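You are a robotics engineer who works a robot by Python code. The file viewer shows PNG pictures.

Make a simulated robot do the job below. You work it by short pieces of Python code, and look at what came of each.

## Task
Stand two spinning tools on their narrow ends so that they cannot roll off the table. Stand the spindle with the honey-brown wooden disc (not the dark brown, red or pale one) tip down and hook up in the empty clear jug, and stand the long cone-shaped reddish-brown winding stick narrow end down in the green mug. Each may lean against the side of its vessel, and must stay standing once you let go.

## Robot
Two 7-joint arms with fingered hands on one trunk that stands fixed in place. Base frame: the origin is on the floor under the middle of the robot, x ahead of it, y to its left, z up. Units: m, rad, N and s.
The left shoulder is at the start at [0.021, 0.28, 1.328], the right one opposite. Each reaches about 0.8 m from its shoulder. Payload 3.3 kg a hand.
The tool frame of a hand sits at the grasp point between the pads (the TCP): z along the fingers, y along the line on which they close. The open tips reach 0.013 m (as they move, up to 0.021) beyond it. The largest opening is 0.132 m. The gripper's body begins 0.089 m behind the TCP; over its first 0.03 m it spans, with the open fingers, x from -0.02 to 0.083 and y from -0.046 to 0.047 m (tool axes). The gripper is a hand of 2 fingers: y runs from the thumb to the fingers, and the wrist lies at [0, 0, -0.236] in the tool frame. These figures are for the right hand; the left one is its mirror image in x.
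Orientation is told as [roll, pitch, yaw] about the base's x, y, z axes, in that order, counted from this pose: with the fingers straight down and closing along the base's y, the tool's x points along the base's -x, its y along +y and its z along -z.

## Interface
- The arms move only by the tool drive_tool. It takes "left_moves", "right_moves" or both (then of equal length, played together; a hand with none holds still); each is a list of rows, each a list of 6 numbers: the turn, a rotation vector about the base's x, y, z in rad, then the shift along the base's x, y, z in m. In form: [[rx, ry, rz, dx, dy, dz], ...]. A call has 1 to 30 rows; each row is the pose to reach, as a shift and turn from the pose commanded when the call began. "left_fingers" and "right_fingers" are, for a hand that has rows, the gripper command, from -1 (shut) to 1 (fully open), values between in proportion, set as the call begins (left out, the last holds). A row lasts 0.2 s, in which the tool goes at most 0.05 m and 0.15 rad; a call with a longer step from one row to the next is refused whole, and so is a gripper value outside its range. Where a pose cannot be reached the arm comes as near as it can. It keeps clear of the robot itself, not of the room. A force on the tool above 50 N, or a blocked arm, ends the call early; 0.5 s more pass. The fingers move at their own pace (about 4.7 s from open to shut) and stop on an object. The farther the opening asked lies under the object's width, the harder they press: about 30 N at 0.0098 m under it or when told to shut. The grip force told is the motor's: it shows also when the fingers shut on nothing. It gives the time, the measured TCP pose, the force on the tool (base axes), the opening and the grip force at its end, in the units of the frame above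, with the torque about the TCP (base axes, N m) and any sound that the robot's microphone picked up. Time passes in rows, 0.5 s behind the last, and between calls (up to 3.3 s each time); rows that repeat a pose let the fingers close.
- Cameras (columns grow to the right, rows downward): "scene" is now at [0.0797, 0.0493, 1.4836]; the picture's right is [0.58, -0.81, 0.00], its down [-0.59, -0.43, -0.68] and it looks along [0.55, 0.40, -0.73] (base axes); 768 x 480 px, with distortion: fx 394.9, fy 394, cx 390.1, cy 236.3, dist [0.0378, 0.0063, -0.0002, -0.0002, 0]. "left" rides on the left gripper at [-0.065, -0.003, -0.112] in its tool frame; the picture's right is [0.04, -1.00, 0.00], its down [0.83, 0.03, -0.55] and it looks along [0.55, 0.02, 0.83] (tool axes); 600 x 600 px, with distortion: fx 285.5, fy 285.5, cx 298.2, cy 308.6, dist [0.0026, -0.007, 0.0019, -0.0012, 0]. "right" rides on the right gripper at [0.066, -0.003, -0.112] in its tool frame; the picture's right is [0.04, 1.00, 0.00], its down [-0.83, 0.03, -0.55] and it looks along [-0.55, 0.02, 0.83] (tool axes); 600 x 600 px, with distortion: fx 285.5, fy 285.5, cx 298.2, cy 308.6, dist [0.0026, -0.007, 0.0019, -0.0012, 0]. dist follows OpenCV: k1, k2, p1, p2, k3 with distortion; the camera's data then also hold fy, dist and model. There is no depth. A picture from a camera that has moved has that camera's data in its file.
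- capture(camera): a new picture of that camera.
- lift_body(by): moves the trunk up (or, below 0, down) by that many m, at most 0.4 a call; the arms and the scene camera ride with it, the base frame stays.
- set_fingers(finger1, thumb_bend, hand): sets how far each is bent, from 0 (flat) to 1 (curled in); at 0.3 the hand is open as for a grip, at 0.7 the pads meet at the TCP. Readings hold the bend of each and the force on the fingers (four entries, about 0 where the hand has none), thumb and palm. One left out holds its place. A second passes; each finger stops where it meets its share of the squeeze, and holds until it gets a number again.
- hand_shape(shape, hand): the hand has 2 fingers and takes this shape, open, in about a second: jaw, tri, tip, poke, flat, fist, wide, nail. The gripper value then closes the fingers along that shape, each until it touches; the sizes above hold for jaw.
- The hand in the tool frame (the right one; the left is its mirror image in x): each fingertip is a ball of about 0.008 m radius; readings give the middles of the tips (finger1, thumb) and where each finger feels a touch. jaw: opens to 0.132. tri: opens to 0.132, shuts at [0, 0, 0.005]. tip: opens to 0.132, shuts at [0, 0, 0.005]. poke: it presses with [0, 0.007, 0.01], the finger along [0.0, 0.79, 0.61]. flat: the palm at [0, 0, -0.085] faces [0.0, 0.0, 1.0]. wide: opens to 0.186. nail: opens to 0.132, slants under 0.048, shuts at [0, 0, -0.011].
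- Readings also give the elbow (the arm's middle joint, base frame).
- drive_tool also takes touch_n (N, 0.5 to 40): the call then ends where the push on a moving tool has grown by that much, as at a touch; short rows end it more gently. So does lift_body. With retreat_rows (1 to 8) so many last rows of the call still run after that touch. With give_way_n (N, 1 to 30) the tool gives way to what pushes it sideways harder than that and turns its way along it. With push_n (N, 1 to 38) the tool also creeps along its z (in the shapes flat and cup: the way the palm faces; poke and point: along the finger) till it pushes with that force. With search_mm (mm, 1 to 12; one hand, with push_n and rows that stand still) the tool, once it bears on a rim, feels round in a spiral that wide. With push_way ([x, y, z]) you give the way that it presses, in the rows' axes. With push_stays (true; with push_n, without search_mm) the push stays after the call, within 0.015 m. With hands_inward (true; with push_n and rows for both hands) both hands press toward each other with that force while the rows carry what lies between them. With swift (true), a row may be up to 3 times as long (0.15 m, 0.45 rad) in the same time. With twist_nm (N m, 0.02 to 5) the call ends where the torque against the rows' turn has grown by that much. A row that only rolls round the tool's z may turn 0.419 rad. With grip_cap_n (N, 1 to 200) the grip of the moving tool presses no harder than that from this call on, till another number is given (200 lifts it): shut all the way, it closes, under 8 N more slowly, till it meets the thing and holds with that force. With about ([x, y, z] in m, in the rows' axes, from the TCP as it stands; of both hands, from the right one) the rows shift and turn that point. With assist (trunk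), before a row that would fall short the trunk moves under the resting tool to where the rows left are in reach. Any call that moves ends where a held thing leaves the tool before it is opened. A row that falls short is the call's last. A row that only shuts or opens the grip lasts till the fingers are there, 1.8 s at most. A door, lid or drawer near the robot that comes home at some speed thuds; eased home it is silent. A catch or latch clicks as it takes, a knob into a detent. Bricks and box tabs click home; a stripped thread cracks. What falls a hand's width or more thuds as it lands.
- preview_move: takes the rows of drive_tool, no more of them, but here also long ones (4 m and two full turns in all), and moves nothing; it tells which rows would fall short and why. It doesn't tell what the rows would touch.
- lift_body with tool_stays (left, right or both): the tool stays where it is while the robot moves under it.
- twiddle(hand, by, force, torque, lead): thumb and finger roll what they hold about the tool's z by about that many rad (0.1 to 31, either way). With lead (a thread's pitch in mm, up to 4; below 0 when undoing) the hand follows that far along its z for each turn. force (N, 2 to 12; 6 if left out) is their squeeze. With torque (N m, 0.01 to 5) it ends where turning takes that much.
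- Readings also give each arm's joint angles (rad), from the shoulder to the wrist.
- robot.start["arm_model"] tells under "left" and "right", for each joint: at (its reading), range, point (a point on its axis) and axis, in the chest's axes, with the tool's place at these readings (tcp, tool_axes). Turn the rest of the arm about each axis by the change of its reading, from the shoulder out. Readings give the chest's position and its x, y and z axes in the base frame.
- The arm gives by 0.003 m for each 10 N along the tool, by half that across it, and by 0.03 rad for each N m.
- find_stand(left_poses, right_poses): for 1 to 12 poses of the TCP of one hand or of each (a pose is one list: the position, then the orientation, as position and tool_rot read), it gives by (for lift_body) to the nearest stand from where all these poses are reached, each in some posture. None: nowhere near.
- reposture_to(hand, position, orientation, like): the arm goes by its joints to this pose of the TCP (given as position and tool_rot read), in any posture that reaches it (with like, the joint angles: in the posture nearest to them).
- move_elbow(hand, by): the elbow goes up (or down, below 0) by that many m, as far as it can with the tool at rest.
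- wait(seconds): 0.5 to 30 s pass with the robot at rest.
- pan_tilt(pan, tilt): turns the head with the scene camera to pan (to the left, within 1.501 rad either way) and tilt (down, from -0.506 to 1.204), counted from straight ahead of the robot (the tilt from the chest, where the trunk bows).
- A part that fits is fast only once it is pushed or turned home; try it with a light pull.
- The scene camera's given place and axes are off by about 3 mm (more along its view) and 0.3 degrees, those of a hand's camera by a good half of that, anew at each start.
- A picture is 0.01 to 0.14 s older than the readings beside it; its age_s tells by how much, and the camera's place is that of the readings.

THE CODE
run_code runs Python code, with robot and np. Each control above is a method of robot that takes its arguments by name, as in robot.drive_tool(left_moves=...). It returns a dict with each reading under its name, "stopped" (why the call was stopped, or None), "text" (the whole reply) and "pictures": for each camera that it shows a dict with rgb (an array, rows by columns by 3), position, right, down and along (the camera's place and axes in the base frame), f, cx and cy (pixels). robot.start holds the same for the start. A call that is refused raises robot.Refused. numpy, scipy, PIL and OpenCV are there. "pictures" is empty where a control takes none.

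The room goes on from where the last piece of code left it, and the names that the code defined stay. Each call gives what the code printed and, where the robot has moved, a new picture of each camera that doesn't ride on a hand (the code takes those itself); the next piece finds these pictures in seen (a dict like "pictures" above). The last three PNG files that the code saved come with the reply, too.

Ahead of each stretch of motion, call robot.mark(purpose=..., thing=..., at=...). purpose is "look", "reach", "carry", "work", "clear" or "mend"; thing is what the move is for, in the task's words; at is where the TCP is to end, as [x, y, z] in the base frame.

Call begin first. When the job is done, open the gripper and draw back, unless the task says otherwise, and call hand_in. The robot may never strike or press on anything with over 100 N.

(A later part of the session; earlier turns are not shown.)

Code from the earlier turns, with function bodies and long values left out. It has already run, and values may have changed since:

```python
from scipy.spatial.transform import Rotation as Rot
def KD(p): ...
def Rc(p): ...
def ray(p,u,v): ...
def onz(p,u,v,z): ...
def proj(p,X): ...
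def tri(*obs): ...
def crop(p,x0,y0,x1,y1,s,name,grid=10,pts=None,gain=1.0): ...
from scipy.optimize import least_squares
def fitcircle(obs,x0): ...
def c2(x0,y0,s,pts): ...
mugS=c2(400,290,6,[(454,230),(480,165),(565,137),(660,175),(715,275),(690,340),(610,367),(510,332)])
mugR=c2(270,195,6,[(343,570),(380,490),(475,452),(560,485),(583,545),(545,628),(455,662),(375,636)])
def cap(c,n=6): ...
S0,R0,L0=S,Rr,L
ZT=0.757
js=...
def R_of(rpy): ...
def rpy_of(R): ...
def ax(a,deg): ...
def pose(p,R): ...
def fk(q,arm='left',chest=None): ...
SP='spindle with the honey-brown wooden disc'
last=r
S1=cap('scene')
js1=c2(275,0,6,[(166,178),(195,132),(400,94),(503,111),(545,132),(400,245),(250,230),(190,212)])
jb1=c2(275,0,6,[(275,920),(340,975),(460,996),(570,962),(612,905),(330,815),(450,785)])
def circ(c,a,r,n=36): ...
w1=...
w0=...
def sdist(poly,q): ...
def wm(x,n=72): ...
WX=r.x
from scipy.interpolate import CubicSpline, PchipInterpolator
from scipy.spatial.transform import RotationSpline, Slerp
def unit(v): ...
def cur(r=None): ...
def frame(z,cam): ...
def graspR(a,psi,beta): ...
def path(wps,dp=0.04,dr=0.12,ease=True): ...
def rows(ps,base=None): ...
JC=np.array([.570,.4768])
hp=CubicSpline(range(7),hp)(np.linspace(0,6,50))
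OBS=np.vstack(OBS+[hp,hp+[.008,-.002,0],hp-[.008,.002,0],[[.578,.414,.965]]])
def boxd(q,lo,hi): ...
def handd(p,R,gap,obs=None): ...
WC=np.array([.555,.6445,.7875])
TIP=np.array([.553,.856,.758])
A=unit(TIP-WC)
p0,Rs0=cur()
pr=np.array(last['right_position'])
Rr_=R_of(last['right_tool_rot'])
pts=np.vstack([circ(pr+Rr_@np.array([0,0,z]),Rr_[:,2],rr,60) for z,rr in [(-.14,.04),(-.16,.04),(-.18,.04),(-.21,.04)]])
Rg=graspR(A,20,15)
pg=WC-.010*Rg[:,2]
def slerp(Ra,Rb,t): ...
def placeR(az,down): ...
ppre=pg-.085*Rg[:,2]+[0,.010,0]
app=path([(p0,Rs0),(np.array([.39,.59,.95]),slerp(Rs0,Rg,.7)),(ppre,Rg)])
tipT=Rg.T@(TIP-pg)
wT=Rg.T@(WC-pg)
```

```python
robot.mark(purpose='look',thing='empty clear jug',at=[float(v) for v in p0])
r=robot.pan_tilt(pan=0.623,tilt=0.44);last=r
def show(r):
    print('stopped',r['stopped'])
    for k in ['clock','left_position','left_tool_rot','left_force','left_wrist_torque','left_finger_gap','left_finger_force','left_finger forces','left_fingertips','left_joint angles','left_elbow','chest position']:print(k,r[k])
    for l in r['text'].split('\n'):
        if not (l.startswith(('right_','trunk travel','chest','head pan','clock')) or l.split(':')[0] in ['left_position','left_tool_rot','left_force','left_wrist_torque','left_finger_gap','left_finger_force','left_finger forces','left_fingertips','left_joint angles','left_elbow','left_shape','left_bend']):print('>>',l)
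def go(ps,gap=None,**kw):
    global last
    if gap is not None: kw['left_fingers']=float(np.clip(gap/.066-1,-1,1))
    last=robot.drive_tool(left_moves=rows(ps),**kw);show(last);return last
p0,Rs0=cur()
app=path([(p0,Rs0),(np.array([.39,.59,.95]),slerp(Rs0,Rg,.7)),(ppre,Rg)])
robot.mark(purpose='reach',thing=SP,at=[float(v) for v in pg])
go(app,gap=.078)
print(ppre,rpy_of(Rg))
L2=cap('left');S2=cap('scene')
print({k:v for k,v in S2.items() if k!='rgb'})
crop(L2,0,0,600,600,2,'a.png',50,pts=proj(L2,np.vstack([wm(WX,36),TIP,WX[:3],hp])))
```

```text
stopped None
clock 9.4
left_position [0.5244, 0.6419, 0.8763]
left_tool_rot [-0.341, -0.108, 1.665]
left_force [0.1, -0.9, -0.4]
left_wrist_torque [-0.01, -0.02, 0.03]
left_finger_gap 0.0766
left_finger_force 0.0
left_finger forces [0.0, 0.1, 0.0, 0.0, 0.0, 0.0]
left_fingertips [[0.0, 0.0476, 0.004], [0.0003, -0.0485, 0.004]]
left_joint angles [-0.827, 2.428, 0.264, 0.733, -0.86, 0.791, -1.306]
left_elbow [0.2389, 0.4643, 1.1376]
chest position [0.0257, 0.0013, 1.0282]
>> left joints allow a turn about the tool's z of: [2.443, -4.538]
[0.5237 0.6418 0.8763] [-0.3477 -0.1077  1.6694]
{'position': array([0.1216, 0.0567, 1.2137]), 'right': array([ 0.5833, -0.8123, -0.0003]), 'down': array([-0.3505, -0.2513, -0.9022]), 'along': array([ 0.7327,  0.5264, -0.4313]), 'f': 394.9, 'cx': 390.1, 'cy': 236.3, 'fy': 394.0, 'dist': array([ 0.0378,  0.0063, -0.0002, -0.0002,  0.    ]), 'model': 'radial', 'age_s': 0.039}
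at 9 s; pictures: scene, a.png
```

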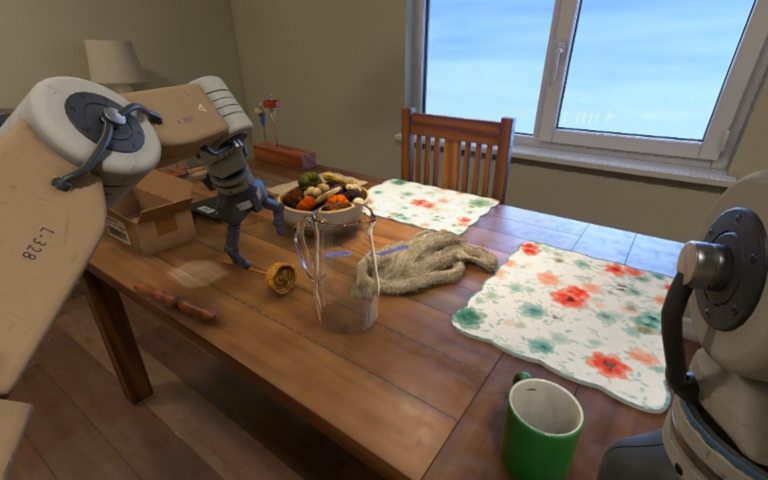

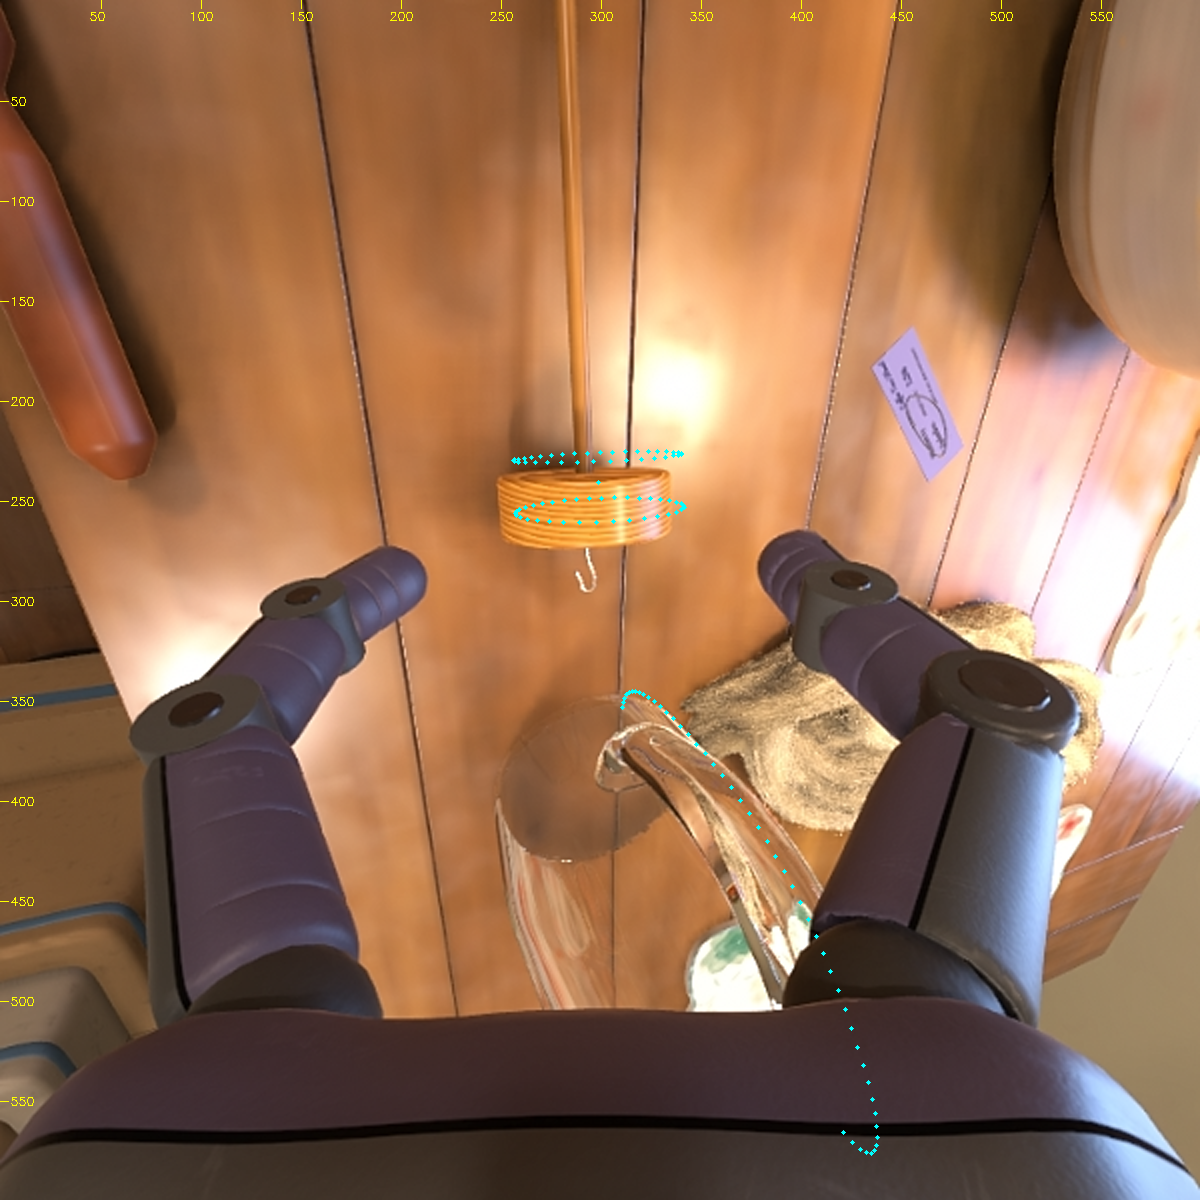

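```python
crop(L2,230,140,500,320,5,'a.png',10)
crop(S2,190,180,400,345,6,'b.png',10,gain=1.3)
crop(S2,230,85,330,175,8,'c.png',10,gain=1.3)
```

```text
at 9 s; pictures: a.png, b.png, c.png
```

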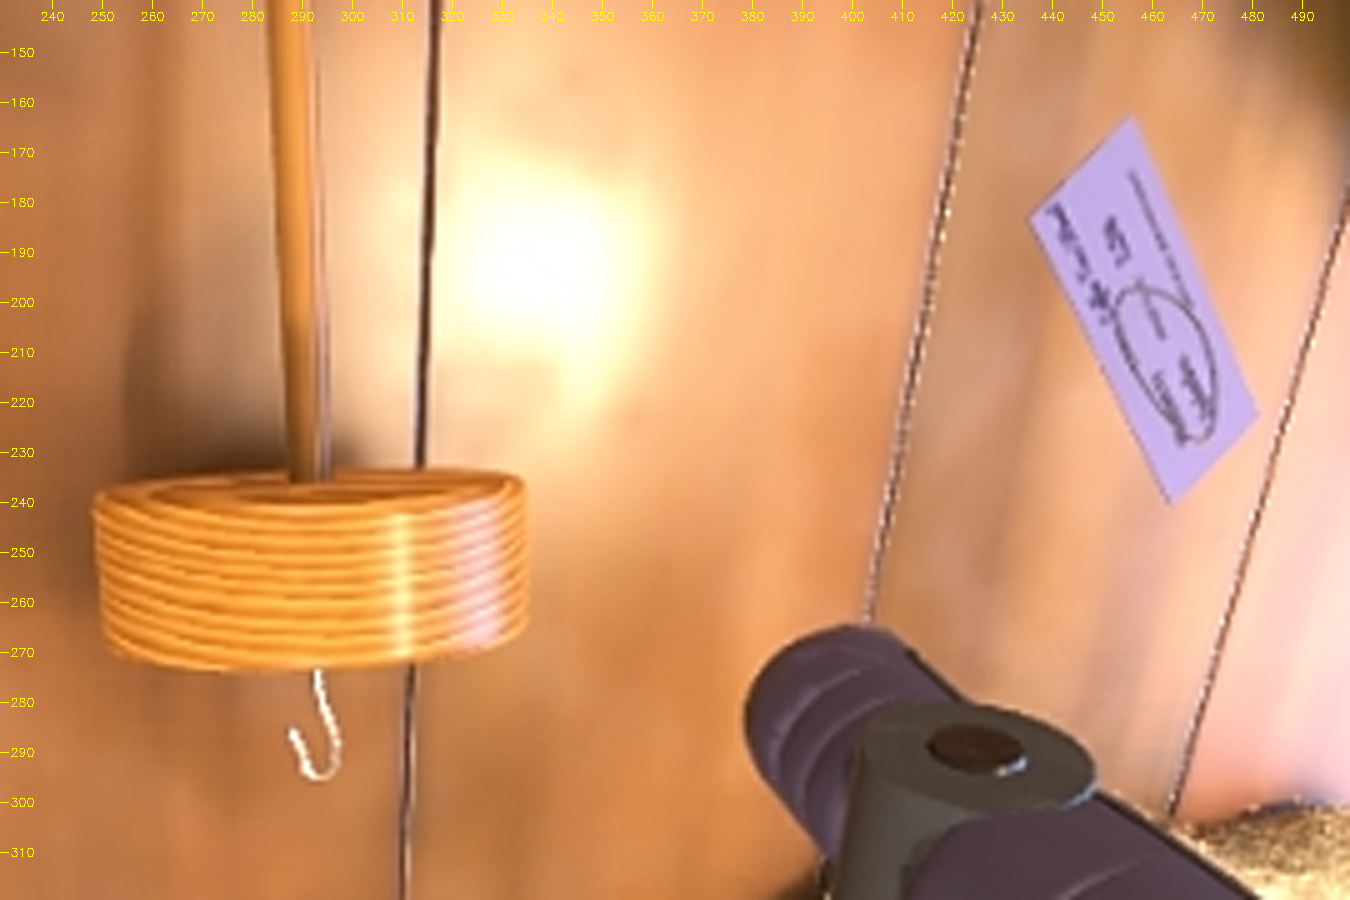

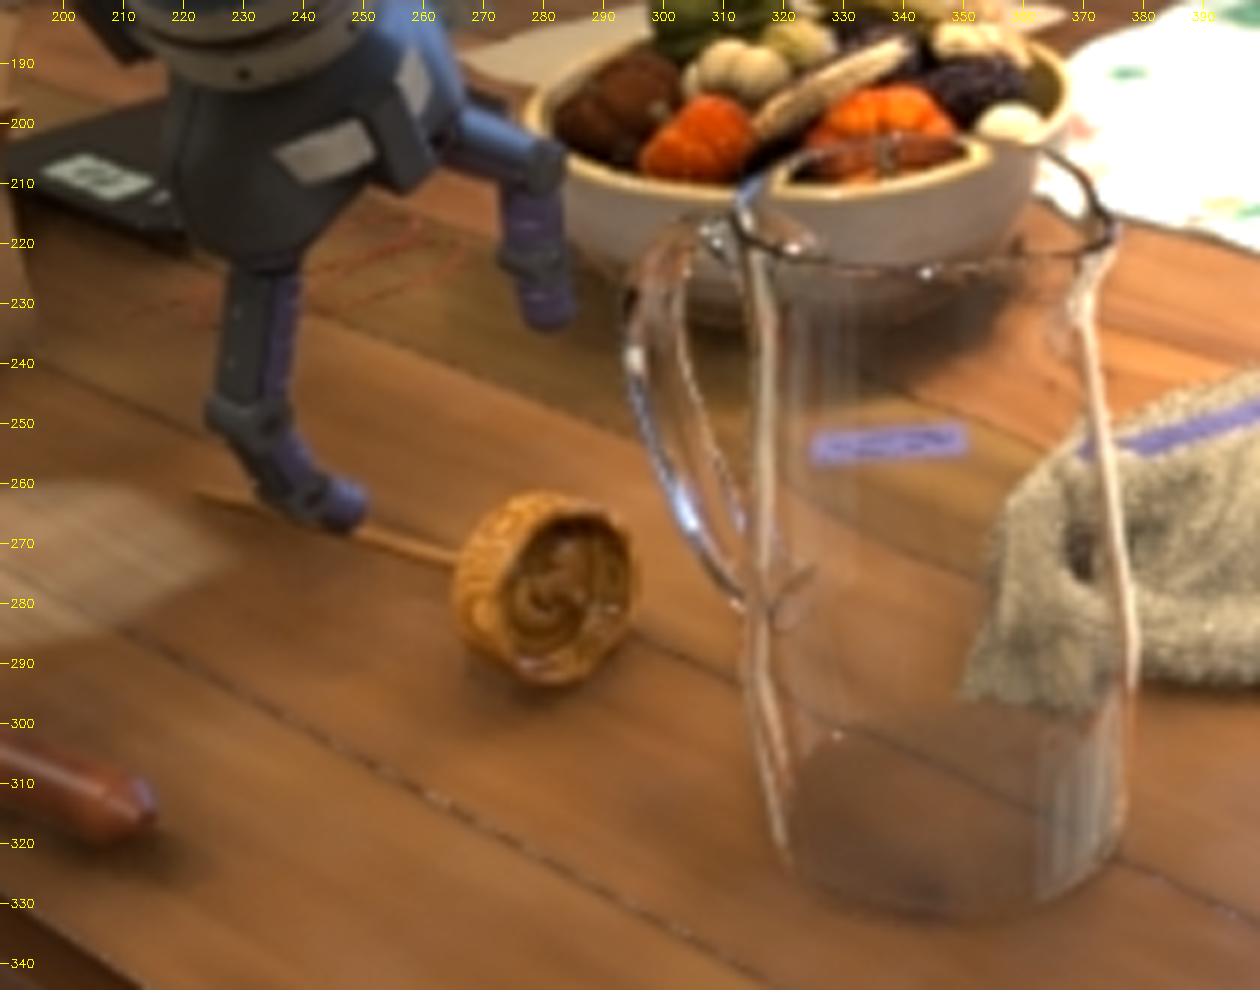

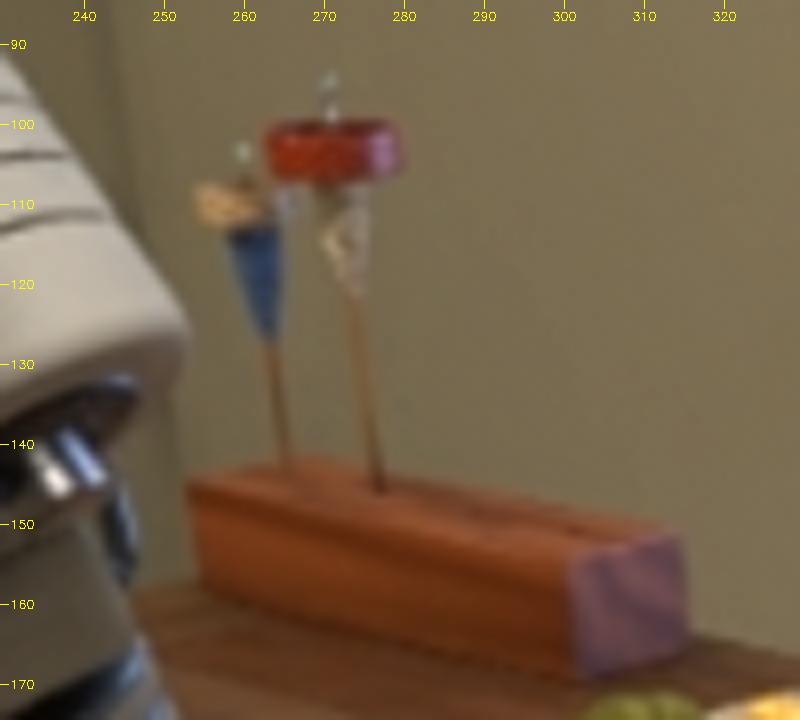

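```python
def corr(p,e):
    q=dict(p);R=Rc(p);R2=R@Rot.from_rotvec(e[3:]).as_matrix()
    q['position']=np.array(p['position'])+R@e[:3];q['right'],q['down'],q['along']=R2.T;return q
VIEWS={'S0':S0,'S1':S1,'S2':S2,'L0':L0,'L2':L2,'R0':R0}
lab2=c2(230,140,5,[(1029,219),(1132,116),(1259,413),(1171,504)])
labS2=c2(190,180,6,[(812,464),(812,433),(965,423),(968,454)])
labS1=c2(275,0,6,[(271,535),(269,502),(439,490),(443,523)])
TP=[[('S0',532,447.5),('R0',280.5,214),('L0',546,72.5)],[('S0',470,405.5),('R0',338.3,217),('L0',478.7,74.2)],[('S0',416,369.5),('R0',396.5,219.8),('L0',410.5,76)],[('S0',442,330),('R0',385.7,267)]]
TP+=[[('L2',*lab2[i]),('S2',*labS2[i]),('S1',*labS1[i])] for i in range(4)]
pc,Rcur=cur();ft=[pc+Rcur@np.array(t) for t in last['left_fingertips']]
print('tips L2',proj(L2,ft),'S2',proj(S2,ft))
KP=[('L2',ft[0],195.7,289.7,1.5),('L2',ft[1],397.7,282.7,1.5),('S2',ft[0],246,263.3,.8),('S2',ft[1],280.3,230,.8)]
wL=c2(230,140,5,[(93,505),(98,570),(104,630),(150,661),(280,672),(440,658),(515,636),(529,610),(528,550),(526,485),(450,469),(250,472),(130,484)])
w2=c2(190,180,6,[(453,585),(475,522),(530,493),(590,503),(627,540),(636,585),(615,650),(555,686),(500,668),(465,630)])
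shL=[(283.0,2),(287.3,142),(291.2,230)]
def wm2(c,a,r,h,n=72): return np.vstack([circ(c-a*h/2,a,r,n),circ(c+a*h/2,a,r,n)])
def unpack(x):
    E={'S':x[0:6],'L':x[6:12],'R':x[12:18]};return {k:corr(v,E[k[0]]) for k,v in VIEWS.items()},E
def res(x):
    V,E=unpack(x);zt=x[18];c=x[19:22];r_,h=x[22:24];tp=np.r_[x[24:26],zt+.0012];a=unit(tp-c);o=[]
    o+=list(E['S']/[.003,.003,.005,.005,.005,.005])+list(E['L']/([.0017]*3+[.003]*3))+list(E['R']/([.0017]*3+[.003]*3))
    for i,t in enumerate(TP):
        X=np.r_[x[26+2*i:28+2*i],zt]
        for k,u,v in t:o+=list((proj(V[k],X)[0]-[u,v])/.6)
    for k,X,u,v,s in KP:o+=list((proj(V[k],X)[0]-[u,v])/s)
    m=wm2(c,a,r_,h)
    for k,w in [('L2',wL),('S2',w2),('S1',w1),('S0',w0)]:o+=list(sdist(proj(V[k],m),w)/.7)
    o.append((m[:,2].min()-zt)/.0005)
    for k,u,v in [('S0',255,189.8),('S1',209.5,92),('S2',221.5,261.5)]:o+=list((proj(V[k],tp)[0]-[u,v])/1.)
    q=proj(V['L2'],[c,c+a*.1]);d=unit(q[1]-q[0])
    for s in shL:o.append(((s-q[0])@[d[1],-d[0]])/.7)
    return np.array(o)
x0=np.r_[np.zeros(18),ZT,WC,.031,.022,TIP[:2],np.concatenate([onz(VIEWS[t[0][0]],t[0][1],t[0][2],ZT)[:2] for t in TP])]
r=least_squares(res,x0,x_scale=.001);x=r.x
sd=np.sqrt(np.diag(np.linalg.inv(r.jac.T@r.jac)))
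print(x[:18].reshape(3,6));print(x[18:26],sd[18:26]);print(np.round(r.fun,1))
V,E=unpack(x)
crop(L2,150,200,450,340,4,'a.png',10,pts=proj(V['L2'],np.vstack([wm2(x[19:22],unit(np.r_[x[24:26],x[18]]-x[19:22]),x[22],x[23],36),*ft])))
```

```text
tips L2 [[199.0058 291.9069]
 [404.0475 285.2786]] S2 [[245.3298 263.3988]
 [280.747  230.1253]]
[[ 0.0011  0.0011 -0.006   0.0005 -0.0012  0.0003]
 [ 0.0019  0.001  -0.0007  0.0007  0.0006  0.0039]
 [-0.0008  0.0001  0.0006 -0.0005 -0.0015 -0.0012]]
[0.7581 0.5503 0.638  0.7921 0.0314 0.0215 0.5522 0.857 ] [0.0011 0.0006 0.0005 0.0009 0.0002 0.0004 0.0009 0.0022]
[ 0.4  0.4 -1.2  0.1 -0.2  0.1  1.1  0.6 -0.4  0.2  0.2  1.3 -0.5  0.1  0.3 -0.2 -0.5 -0.4 -0.6  1.3  0.1  0.3 -0.3 -1.  -0.3  0.8  0.1 -0.1 -0.2
 -0.7  0.  -0.5 -1.   0.1 -0.6  0.5  0.6 -0.1  0.5 -0.3  3.3  3.4 -5.  -0.8 -4.8 -0.3  2.9  3.  -4.6 -0.6 -4.4 -0.3 -1.3 -1.4  1.9 -0.5  1.2  0.4
 -1.7 -1.6  2.1 -0.9  1.5  0.1 -0.3  0.6  1.   0.3  0.6 -0.6  1.6 -0.2 -0.   0.1 -0.2  0.6  1.5  0.8  0.   1.2  0.8  0.1  0.1  0.3 -0.5 -0.2  0.7
 -0.6 -0.9 -2.5 -1.9 -0.4  0.7 -0.2 -1.6 -0.3 -0.4 -0.2  0.3  0.5 -1.5 -2.  -1.6 -0.7  0.   0.1 -0.7  0.4  1.   0.8  0.   0.6 -1.5 -2.3 -1.1 -0.4
 -1.  -0.2 -1.1  2.7  0.2  0.1 -0.1 -0.1 -0.2 -1.  -0.9  0.6 -0.1]
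at 9 s; pictures: a.png
```

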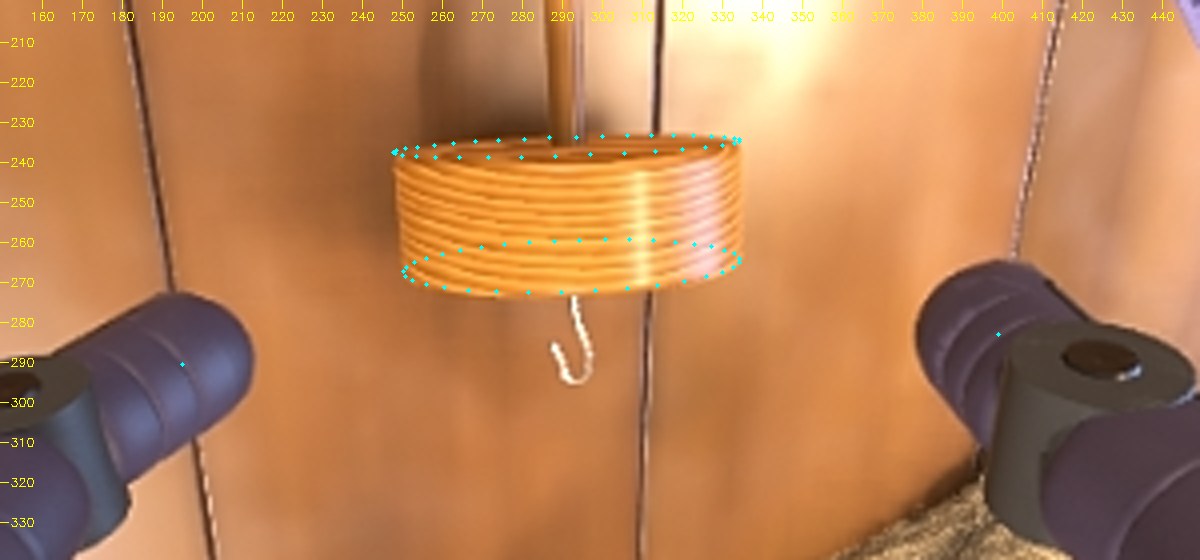

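```python
TP=TP[:4]+TP[6:]
x0=np.r_[np.zeros(18),ZT,WC,.031,.022,TIP[:2],np.concatenate([onz(VIEWS[t[0][0]],t[0][1],t[0][2],ZT)[:2] for t in TP])]
r=least_squares(res,x0,x_scale=.001);x=r.x
sd=np.sqrt(np.diag(np.linalg.inv(r.jac.T@r.jac)))
print(x[:18].reshape(3,6));print(x[18:26],sd[18:26]);print(np.round(r.fun,1))
V,E=unpack(x)
ZT=x[18];WC=x[19:22].copy();WR,WH=x[22:24];TIP=np.r_[x[24:26],ZT+.0012];A=unit(TIP-WC);print('len',np.linalg.norm(TIP-WC),A)
js2=c2(190,180,6,[(738,210),(770,172),(900,138),(1040,148),(1080,175),(925,272),(800,257),(755,240)])
rim=fitcircle([(V['S0'],*q) for q in js]+[(V['S1'],*q) for q in js1]+[(V['S2'],*q) for q in js2],[.57,.47,.96,.05]);print('rim',rim)
jbL=[(u/2-.5,v/2-.5) for u,v in [(497,790),(520,733),(575,699),(570,861),(640,835),(520,843)]]
pts=np.array([onz(V['L2'],*q,ZT+.001)[:2] for q in jbL]);r=least_squares(lambda x:np.linalg.norm(pts-x[:2],axis=1)-x[2],[.57,.47,.05]);print('base L2',r.x,r.fun)
pts=np.array([onz(V['S1'],*q,ZT+.001)[:2] for q in jb1]);r=least_squares(lambda x:np.linalg.norm(pts-x[:2],axis=1)-x[2],[.57,.47,.05]);print('base S1',r.x,r.fun)
print('mug rim',fitcircle([(V['S0'],*q) for q in mugS]+[(V['R0'],*q) for q in mugR],[.5,.1,.85,.04]))
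JC=rim[0][:2]
allh=[]
for hd in [(-.13,.99),(-.18,.98)]:
    n=np.array([hd[1],-hd[0],0]);out=[]
    for q in c2(275,0,6,[(140,182),(80,215),(50,300),(62,420),(110,560),(190,660)]):
        o,d=ray(V['S1'],*q);t=((np.r_[JC,0]-o)@n)/(d@n);out.append(o+t*d)
    print(np.round(out,3).tolist());allh.append(CubicSpline(range(6),out)(np.linspace(0,5,40)))
crop(L2,220,320,480,520,5,'a.png',10,pts=proj(V['L2'],np.vstack(allh)))
```

```text
[[-0.0014  0.0004 -0.0056  0.0012  0.0023  0.0006]
 [ 0.0017  0.0009 -0.0001  0.0004  0.0033  0.0013]
 [-0.0003  0.0006  0.0006 -0.0013 -0.0006 -0.0008]]
[0.761  0.5503 0.6381 0.7935 0.0311 0.0211 0.551  0.852 ] [0.0011 0.0006 0.0005 0.001  0.0002 0.0004 0.0009 0.0022]
[-0.5  0.1 -1.1  0.2  0.5  0.1  1.   0.5 -0.   0.1  1.1  0.4 -0.2  0.3  0.3 -0.4 -0.2 -0.3 -0.7  0.6  0.   0.4  0.4 -0.2 -0.5  0.3  0.2 -0.   0.4
 -0.3 -0.3 -0.7 -0.7  0.1 -0.1  0.4  0.5 -0.1  0.4 -0.3 -0.1  0.2  0.3 -0.8 -0.6 -0.3 -0.5  0.   0.5 -1.3 -0.2 -0.7 -0.9  0.4  1.   0.5  0.3  0.3
  1.2  0.6  0.4  0.5  0.2  0.2  1.   0.3 -0.4  0.9  0.5 -0.2  0.4  0.6 -0.  -0.5  0.6 -0.4 -0.4 -1.6 -1.   0.3  0.7 -0.4 -1.9 -0.7 -0.9 -0.5  0.3
  0.6 -0.9 -1.  -0.6  0.2  0.5  0.4 -0.9 -0.2  0.6  0.7  0.4  1.2 -0.5 -1.2 -0.2  0.2 -0.9 -0.6 -1.7  0.4  0.1  0.7 -0.2 -0.2 -0.3 -0.6 -0.7  0.9
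  0.2]
len 0.2161523822227511 [ 0.0034  0.9894 -0.1449]
rim (array([0.5681, 0.4754, 0.968 , 0.0493]), np.float64(0.0026853191680268826))
base L2 [0.5702 0.4759 0.0576] [-0.0007  0.0017 -0.0008  0.0015 -0.0005 -0.0013]
base S1 [0.5695 0.4729 0.0553] [-0.0012 -0.0008  0.002   0.0011 -0.0025  0.0002  0.0011]
mug rim (array([0.4796, 0.1025, 0.8563, 0.038 ]), np.float64(0.0010522546085607182))
[[0.559, 0.547, 0.952], [0.556, 0.569, 0.94], [0.554, 0.585, 0.915], [0.553, 0.59, 0.881], [0.554, 0.582, 0.841], [0.557, 0.558, 0.815]]
[[0.556, 0.544, 0.953], [0.552, 0.565, 0.942], [0.549, 0.58, 0.918], [0.548, 0.584, 0.884], [0.55, 0.577, 0.845], [0.554, 0.554, 0.818]]
at 9 s; pictures: a.png
```

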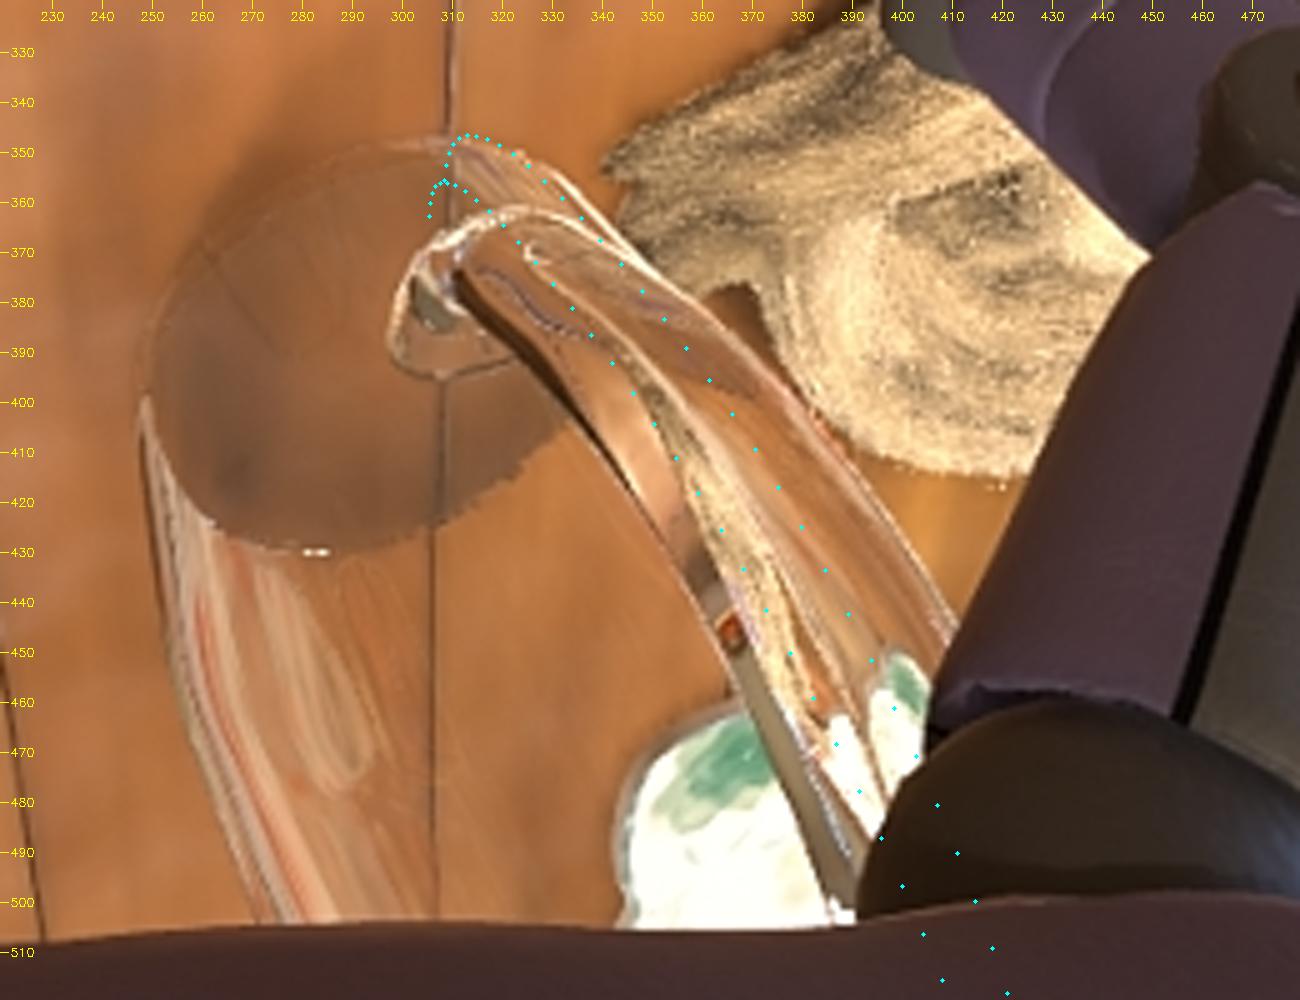

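```python
ZT=.7607;WC=np.array([.5503,.6381,.7933]);JC=np.array([.5688,.4752]);ZR=.968
OBS=[circ([*JC,z],[0,0,1],np.interp(z,[.76,.8,.85,.9,.938,.968],[.056,.06,.057,.051,.047,.051]),48) for z in np.linspace(.763,.969,30)]
hp=(allh[0]*.3+allh[1]*.7)
OBS=np.vstack(OBS+[hp,hp+[.008,-.002,0],hp-[.008,.002,0],[[.577,.413,.969]]])
def handd(p,R,gap,obs=None):
    q=((OBS if obs is None else obs)-p)@R
    d1=boxd(q,[-.014,-.08,-.09],[.014,.08,.014]);d2=boxd(q,[-.083,-.047,-.15],[.022,.047,-.089])
    d3=boxd(np.c_[np.hypot(q[:,0],q[:,1]),q[:,2]],[-1,-.29],[.037,-.138])
    return np.round([d1.min(),d2.min(),d3.min()],3)
SH=np.array([.0425,.279,1.028])
for psi,beta in [(20,15),(21,13),(21,14),(22,12)]:
    Rg=graspR(A,psi,beta);pg=WC-.002*Rg[:,2]-.0015*A
    ps=path([cur(),(pg,Rg)],dp=.022)
    print(psi,beta,pg,round(np.linalg.norm(pg-.236*Rg[:,2]-SH),4),np.min([handd(*x,.1) for x in ps],0),len(ps),robot.preview_move(left_moves=rows(ps))['text'])
```

```text
20 15 [0.5496 0.6364 0.7954] 0.5403 [0.027 0.018 0.022] 6 every row is in reach
left fingertips at the last pose, as now bent (base frame): [[0.505, 0.633, 0.776], [0.594, 0.638, 0.81]]
21 13 [0.5496 0.6364 0.7954] 0.5418 [0.03  0.022 0.027] 6 every row is in reach
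left fingertips at the last pose, as now bent (base frame): [[0.506, 0.633, 0.775], [0.594, 0.638, 0.81]]
21 14 [0.5496 0.6364 0.7954] 0.5395 [0.029 0.02  0.025] 6 every row is in reach
left fingertips at the last pose, as now bent (base frame): [[0.506, 0.633, 0.775], [0.594, 0.638, 0.81]]
22 12 [0.5496 0.6365 0.7954] 0.5411 [0.032 0.024 0.03 ] 6 every row is in reach
left fingertips at the last pose, as now bent (base frame): [[0.506, 0.633, 0.775], [0.594, 0.638, 0.811]]
at 9 s; pictures: scene
```

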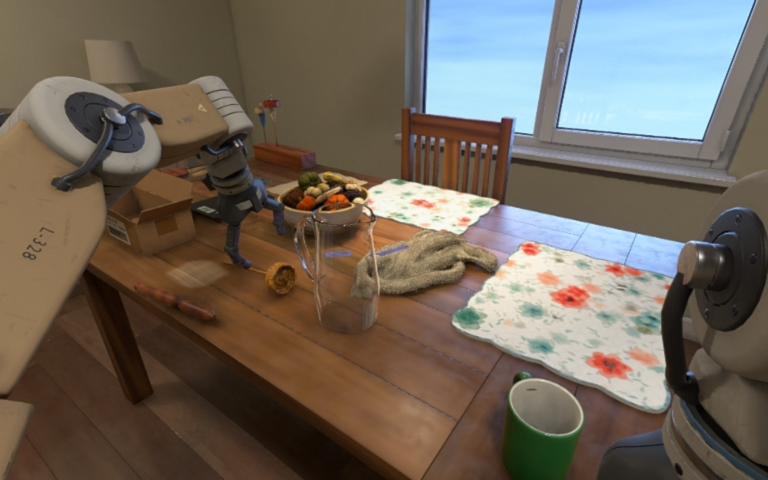

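```python
Rg=graspR(A,20,15);pg=WC-.002*Rg[:,2]-.0015*A
robot.mark(purpose='reach',thing=SP,at=[float(v) for v in pg])
go(path([cur(),(pg,Rg)],dp=.022));print(pg,rpy_of(Rg))
def capc(c,n=4): return corr(cap(c,n),E[c[0].upper()])
L3=capc('left');S3=capc('scene')
pc,Rcur=cur();ft=[pc+Rcur@np.array(t) for t in last['left_fingertips']]
print('disc in tool',Rcur.T@(WC-pc))
crop(L3,100,120,500,440,3,'a.png',20,pts=proj(L3,np.vstack([wm2(WC,A,WR,WH,36),*ft])))
crop(S3,190,180,400,345,6,'b.png',10,gain=1.3,pts=proj(S3,ft))
```

```text
stopped None
clock 11.8
left_position [0.5493, 0.6354, 0.7967]
left_tool_rot [-0.347, -0.101, 1.667]
left_force [-0.1, -0.2, 0.6]
left_wrist_torque [0.01, -0.01, -0.02]
left_finger_gap 0.0766
left_finger_force 0.1
left_finger forces [0.0, 0.0, 0.1, 0.0, 0.0, 0.0]
left_fingertips [[0.0, 0.0476, 0.004], [0.0003, -0.0485, 0.004]]
left_joint angles [-1.061, 2.416, 0.356, 0.682, -0.682, 0.719, -1.183]
left_elbow [0.2556, 0.4657, 1.0909]
chest position [0.0258, 0.0013, 1.0282]
>> left joints allow a turn about the tool's z of: [3.142, -4.363]
[0.5496 0.6364 0.7954] [-0.3471 -0.1009  1.6565]
disc in tool [-0.0022  0.0001  0.0039]
at 12 s; pictures: scene, a.png, b.png
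```

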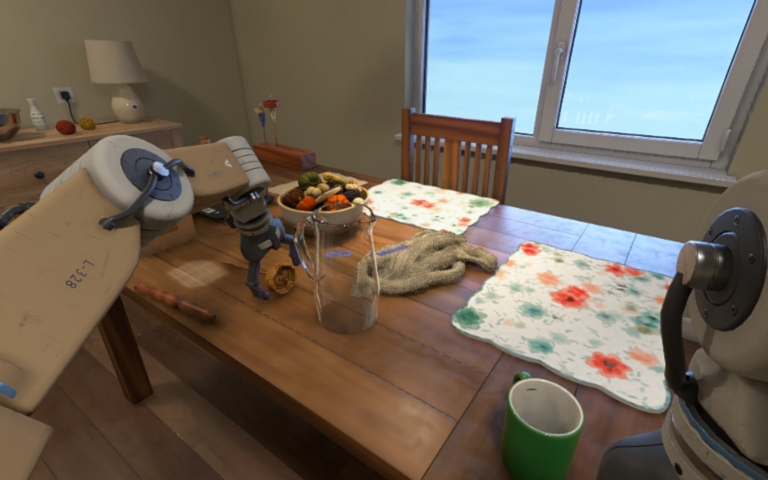

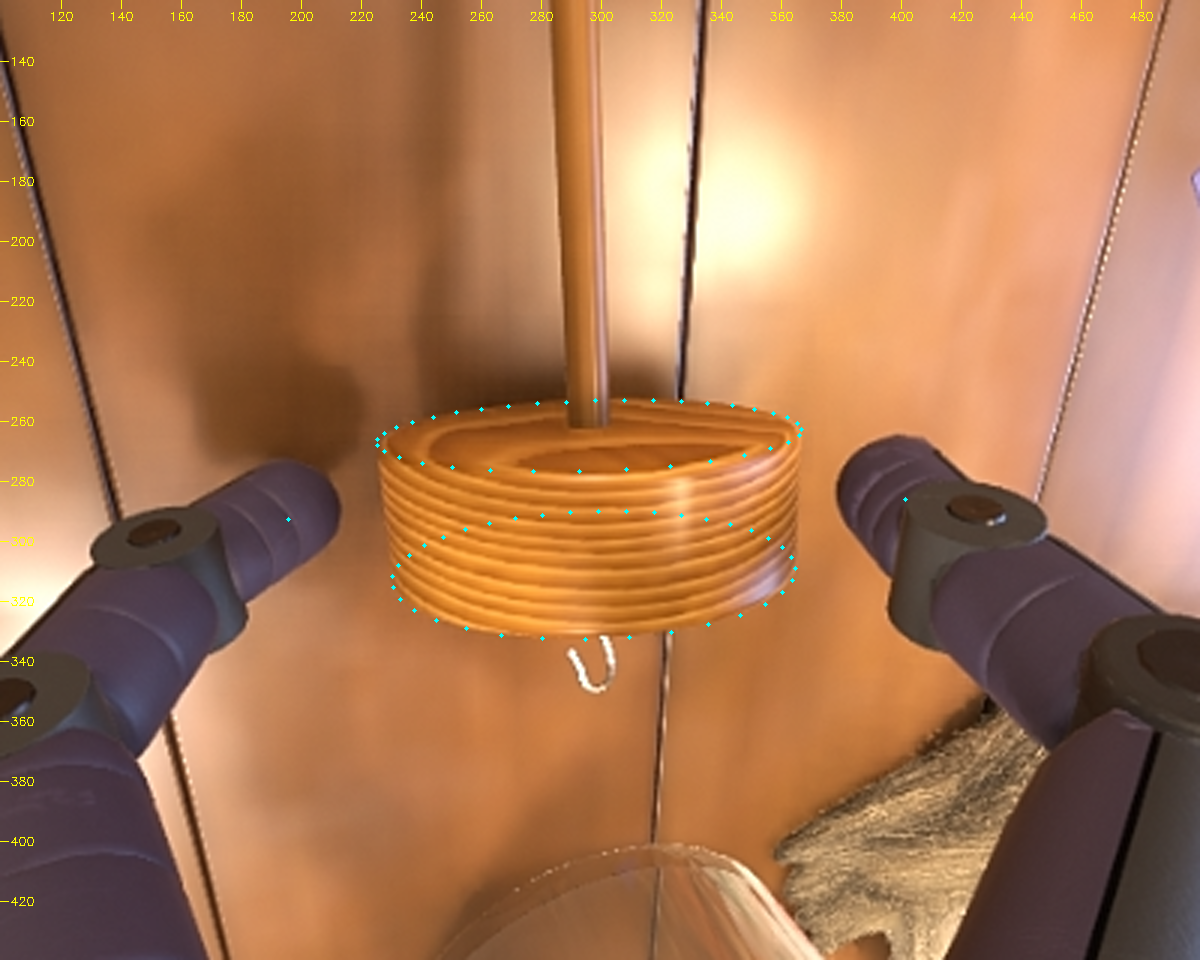

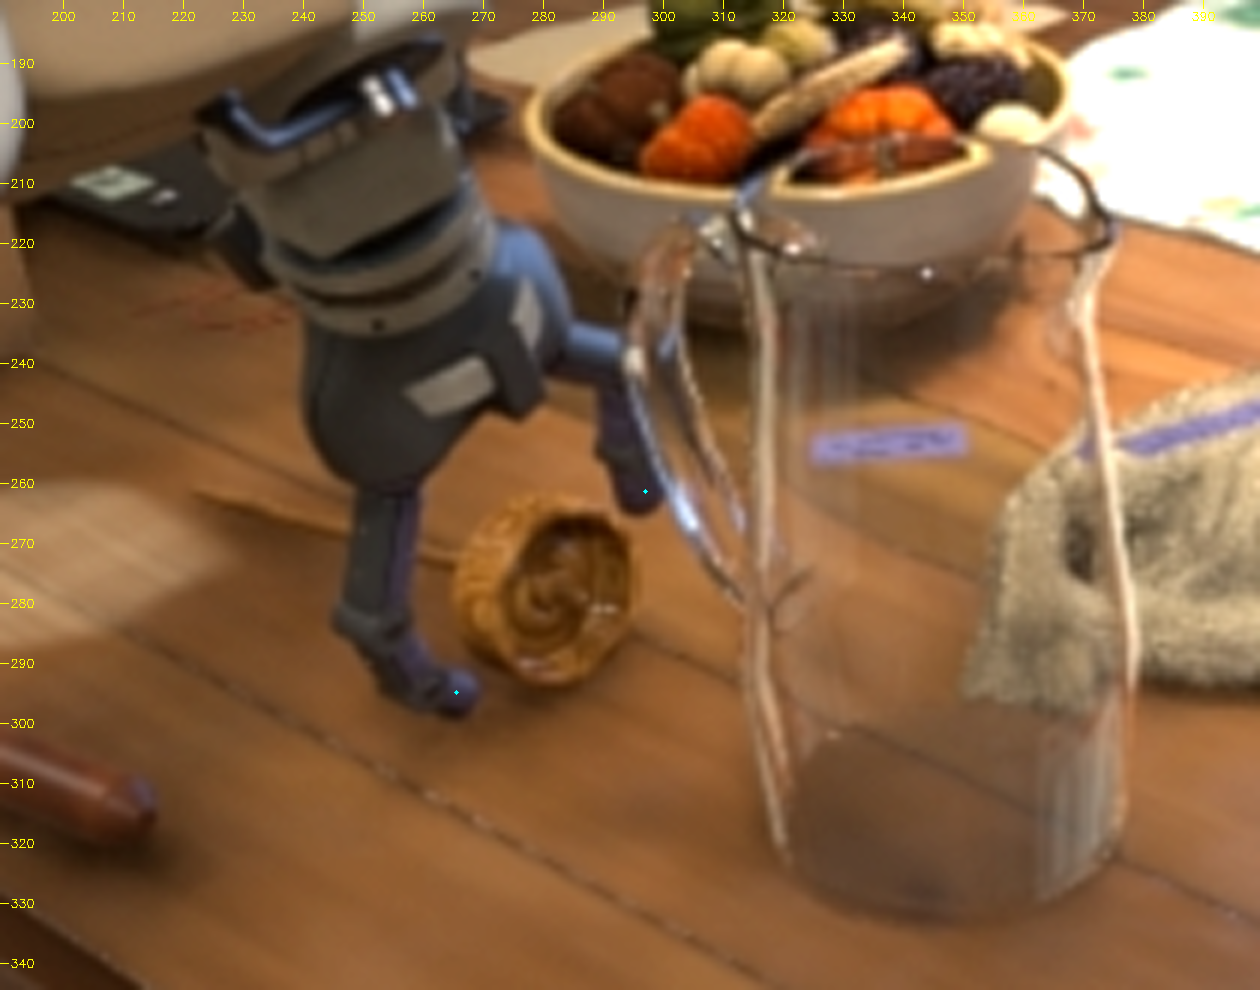

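```python
pc,Rcur=cur();pq=pc+.0012*Rcur[:,2]
go([(pq,Rcur)]*6,gap=0,grip_cap_n=15)
L4=capc('left')
pc,Rcur=cur();ft=[pc+Rcur@np.array(t) for t in last['left_fingertips']]
crop(L4,100,0,500,440,2,'a.png',20,pts=proj(L4,np.vstack([wm2(WC,A,WR,WH,36),*ft,WC+A*.05,WC+A*.09])))
```

```text
stopped None
clock 13.3
left_position [0.5471, 0.6358, 0.7954]
left_tool_rot [-0.345, -0.1, 1.665]
left_force [0.3, -0.4, -0.1]
left_wrist_torque [0.01, -0.01, 0.01]
left_finger_gap 0.0573
left_finger_force 15.1
left_finger forces [14.3, 0.1, 0.0, 0.0, 14.1, 0.1]
left_fingertips [[0.0001, 0.0369, 0.0048], [-0.0001, -0.0362, 0.0044]]
left_joint angles [-1.066, 2.417, 0.356, 0.681, -0.679, 0.721, -1.182]
left_elbow [0.2592, 0.4654, 1.09]
chest position [0.0259, 0.0014, 1.0281]
>> left_mean force: [0.04, 0.24, -0.03]
>> left_touch: [[0.0002, 0.032, 0.0044], [-0.0012, -0.0312, 0.0036]]
>> left joints allow a turn about the tool's z of: [3.142, -4.363]
at 13 s; pictures: scene, a.png
```

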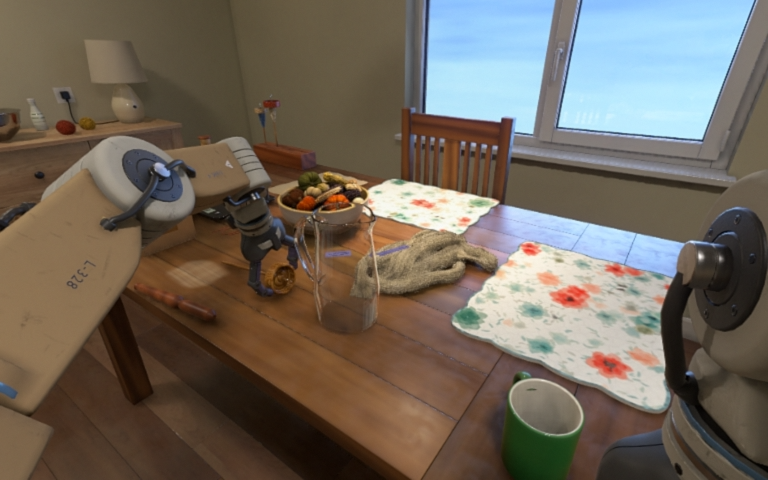

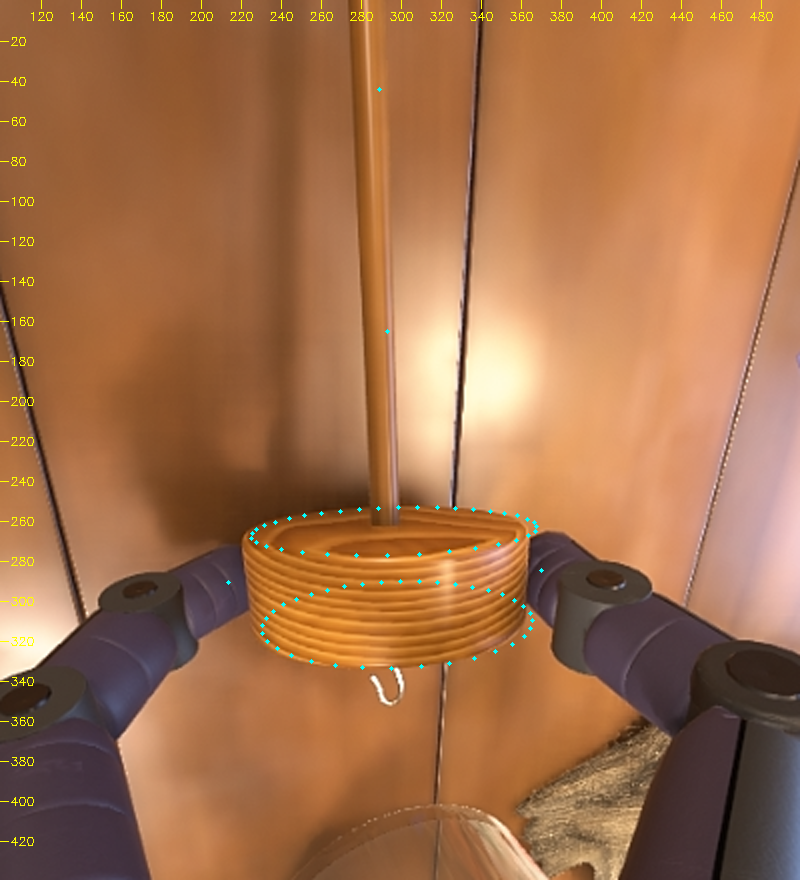

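```python
pg,Rg=cur()
wT=Rg.T@(WC-pg);wT[1]=.0003;aT=Rg.T@A;tipT=wT+aT*.216;print(wT,aT,tipT)
plans={}
for az in [-20,-10,0,10,20]:
    Rp=placeR(az,15+3)
    pab=np.r_[JC,ZR+.028]-Rp@tipT
    wps=[(pg,Rg),(pg-.05*Rg[:,2]+[0,.006,0],Rg),(np.array([.505,.635,1.0]),slerp(Rg,Rp,.33)),(np.array([.52,.585,1.18]),slerp(Rg,Rp,.78)),(pab,Rp)]
    tr=path(wps,dp=.04,dr=.11)
    u=np.array([np.cos(np.radians(az)),np.sin(np.radians(az)),0])
    Re=placeR(az,24);pe=np.r_[JC,.980]+.012*u-Re@wT
    dn=path([(pab,Rp),(pe,Re)],dp=.045,ease=False)
    c1=min(np.linalg.norm(OBS-(p+R@tipT),axis=1).min() for p,R in path(wps,dp=.005,dr=.02));c2_=min(np.linalg.norm(OBS-(p-[0,0,.218]),axis=1).min() for p,R in path(wps,dp=.005,dr=.02))
    plans[az]=tr
    print(az,len(tr),len(dn),round(c1,3),round(c2_,3),np.min([handd(*x,.1) for x in tr],0),max(np.linalg.norm(p-.236*R[:,2]-SH) for p,R in tr[3:]))
    print('   ',robot.preview_move(left_moves=rows(tr+dn))['text'])
```

```text
[-0.0018  0.0003  0.0033] [-0.9654 -0.0087  0.2608] [-0.2103 -0.0016  0.0596]
-20 19 6 0.025 0.02 [0.027 0.019 0.03 ] 0.5719156011127742
    left hand would fall short: row 11, 12, 13 (row 11: the arm is stretched; short by 0.011 m and 0.035 rad; another posture of the arm reaches the last pose; with assist the robot looks for a place from which the rows are in reach)
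left fingertips at the last pose, as now bent (base frame): [[0.571, 0.435, 0.981], [0.595, 0.504, 0.982]]
-10 20 6 0.024 0.02 [0.027 0.019 0.03 ] 0.549642856391785
    every row is in reach
left fingertips at the last pose, as now bent (base frame): [[0.578, 0.436, 0.981], [0.589, 0.508, 0.982]]
0 20 6 0.024 0.019 [0.027 0.019 0.03 ] 0.5284832231455534
    every row is in reach
left fingertips at the last pose, as now bent (base frame): [[0.584, 0.438, 0.981], [0.583, 0.511, 0.982]]
10 21 6 0.023 0.018 [0.027 0.019 0.03 ] 0.5182427901307493
    every row is in reach
left fingertips at the last pose, as now bent (base frame): [[0.59, 0.441, 0.981], [0.576, 0.513, 0.982]]
20 22 6 0.023 0.018 [0.028 0.02  0.03 ] 0.5159061305803454
    every row is in reach
left fingertips at the last pose, as now bent (base frame): [[0.596, 0.445, 0.981], [0.57, 0.513, 0.982]]
at 13 s; pictures: scene
```

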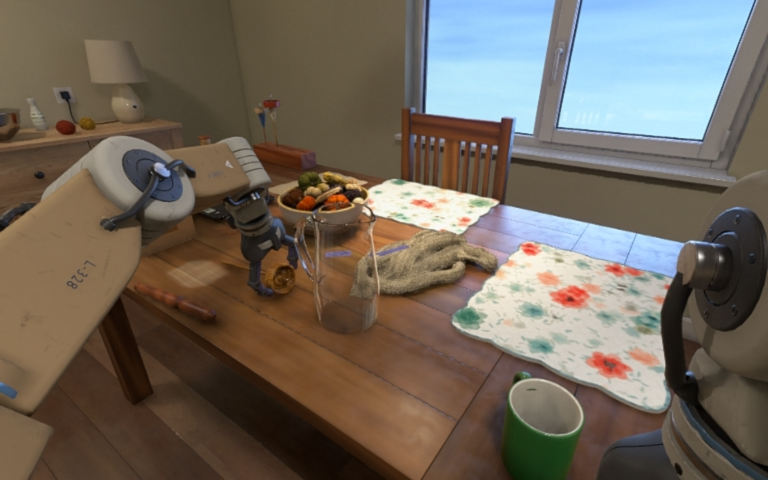

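```python
robot.mark(purpose='carry',thing=SP,at=[0.579,0.475,0.983])
go(plans[0]);print(plans[0][-1][0],rpy_of(plans[0][-1][1]))
L5=capc('left');S5=capc('scene')
pc,Rcur=cur()
def spm(pc,Rcur): return np.vstack([wm2(pc+Rcur@wT,Rcur@aT,WR,WH,24),[pc+Rcur@(wT+aT*s) for s in [.05,.09,.15,.216]]])
print('tip',pc+Rcur@tipT)
crop(L5,100,0,500,440,2,'a.png',20,pts=proj(L5,spm(pc,Rcur)[:-2]))
crop(S5,230,0,430,250,4,'b.png',20,gain=1.3,pts=proj(S5,spm(pc,Rcur)))
```

```text
stopped None
clock 18.5
left_position [0.5777, 0.4729, 1.2139]
left_tool_rot [-0.007, 1.259, 3.14]
left_force [0.1, 0.2, 0.0]
left_wrist_torque [0.0, 0.0, 0.0]
left_finger_gap 0.0573
left_finger_force 14.8
left_finger forces [14.4, 0.1, 0.1, 0.0, 14.4, 0.0]
left_fingertips [[0.0001, 0.0369, 0.0048], [-0.0001, -0.0362, 0.0044]]
left_joint angles [-0.389, 2.147, 1.21, 1.375, -1.049, -0.005, 0.394]
left_elbow [0.1339, 0.5078, 1.1821]
chest position [0.0258, 0.0021, 1.0268]
>> left_touch: [[0.0005, 0.0317, 0.0046], [0.0004, -0.0305, 0.0038]]
>> left joints allow a turn about the tool's z of: [3.84, -2.793]
[0.5771 0.4736 1.2144] [0.     1.2566 3.1416]
tip [0.5699 0.4749 0.9955]
at 18 s; pictures: scene, a.png, b.png
```

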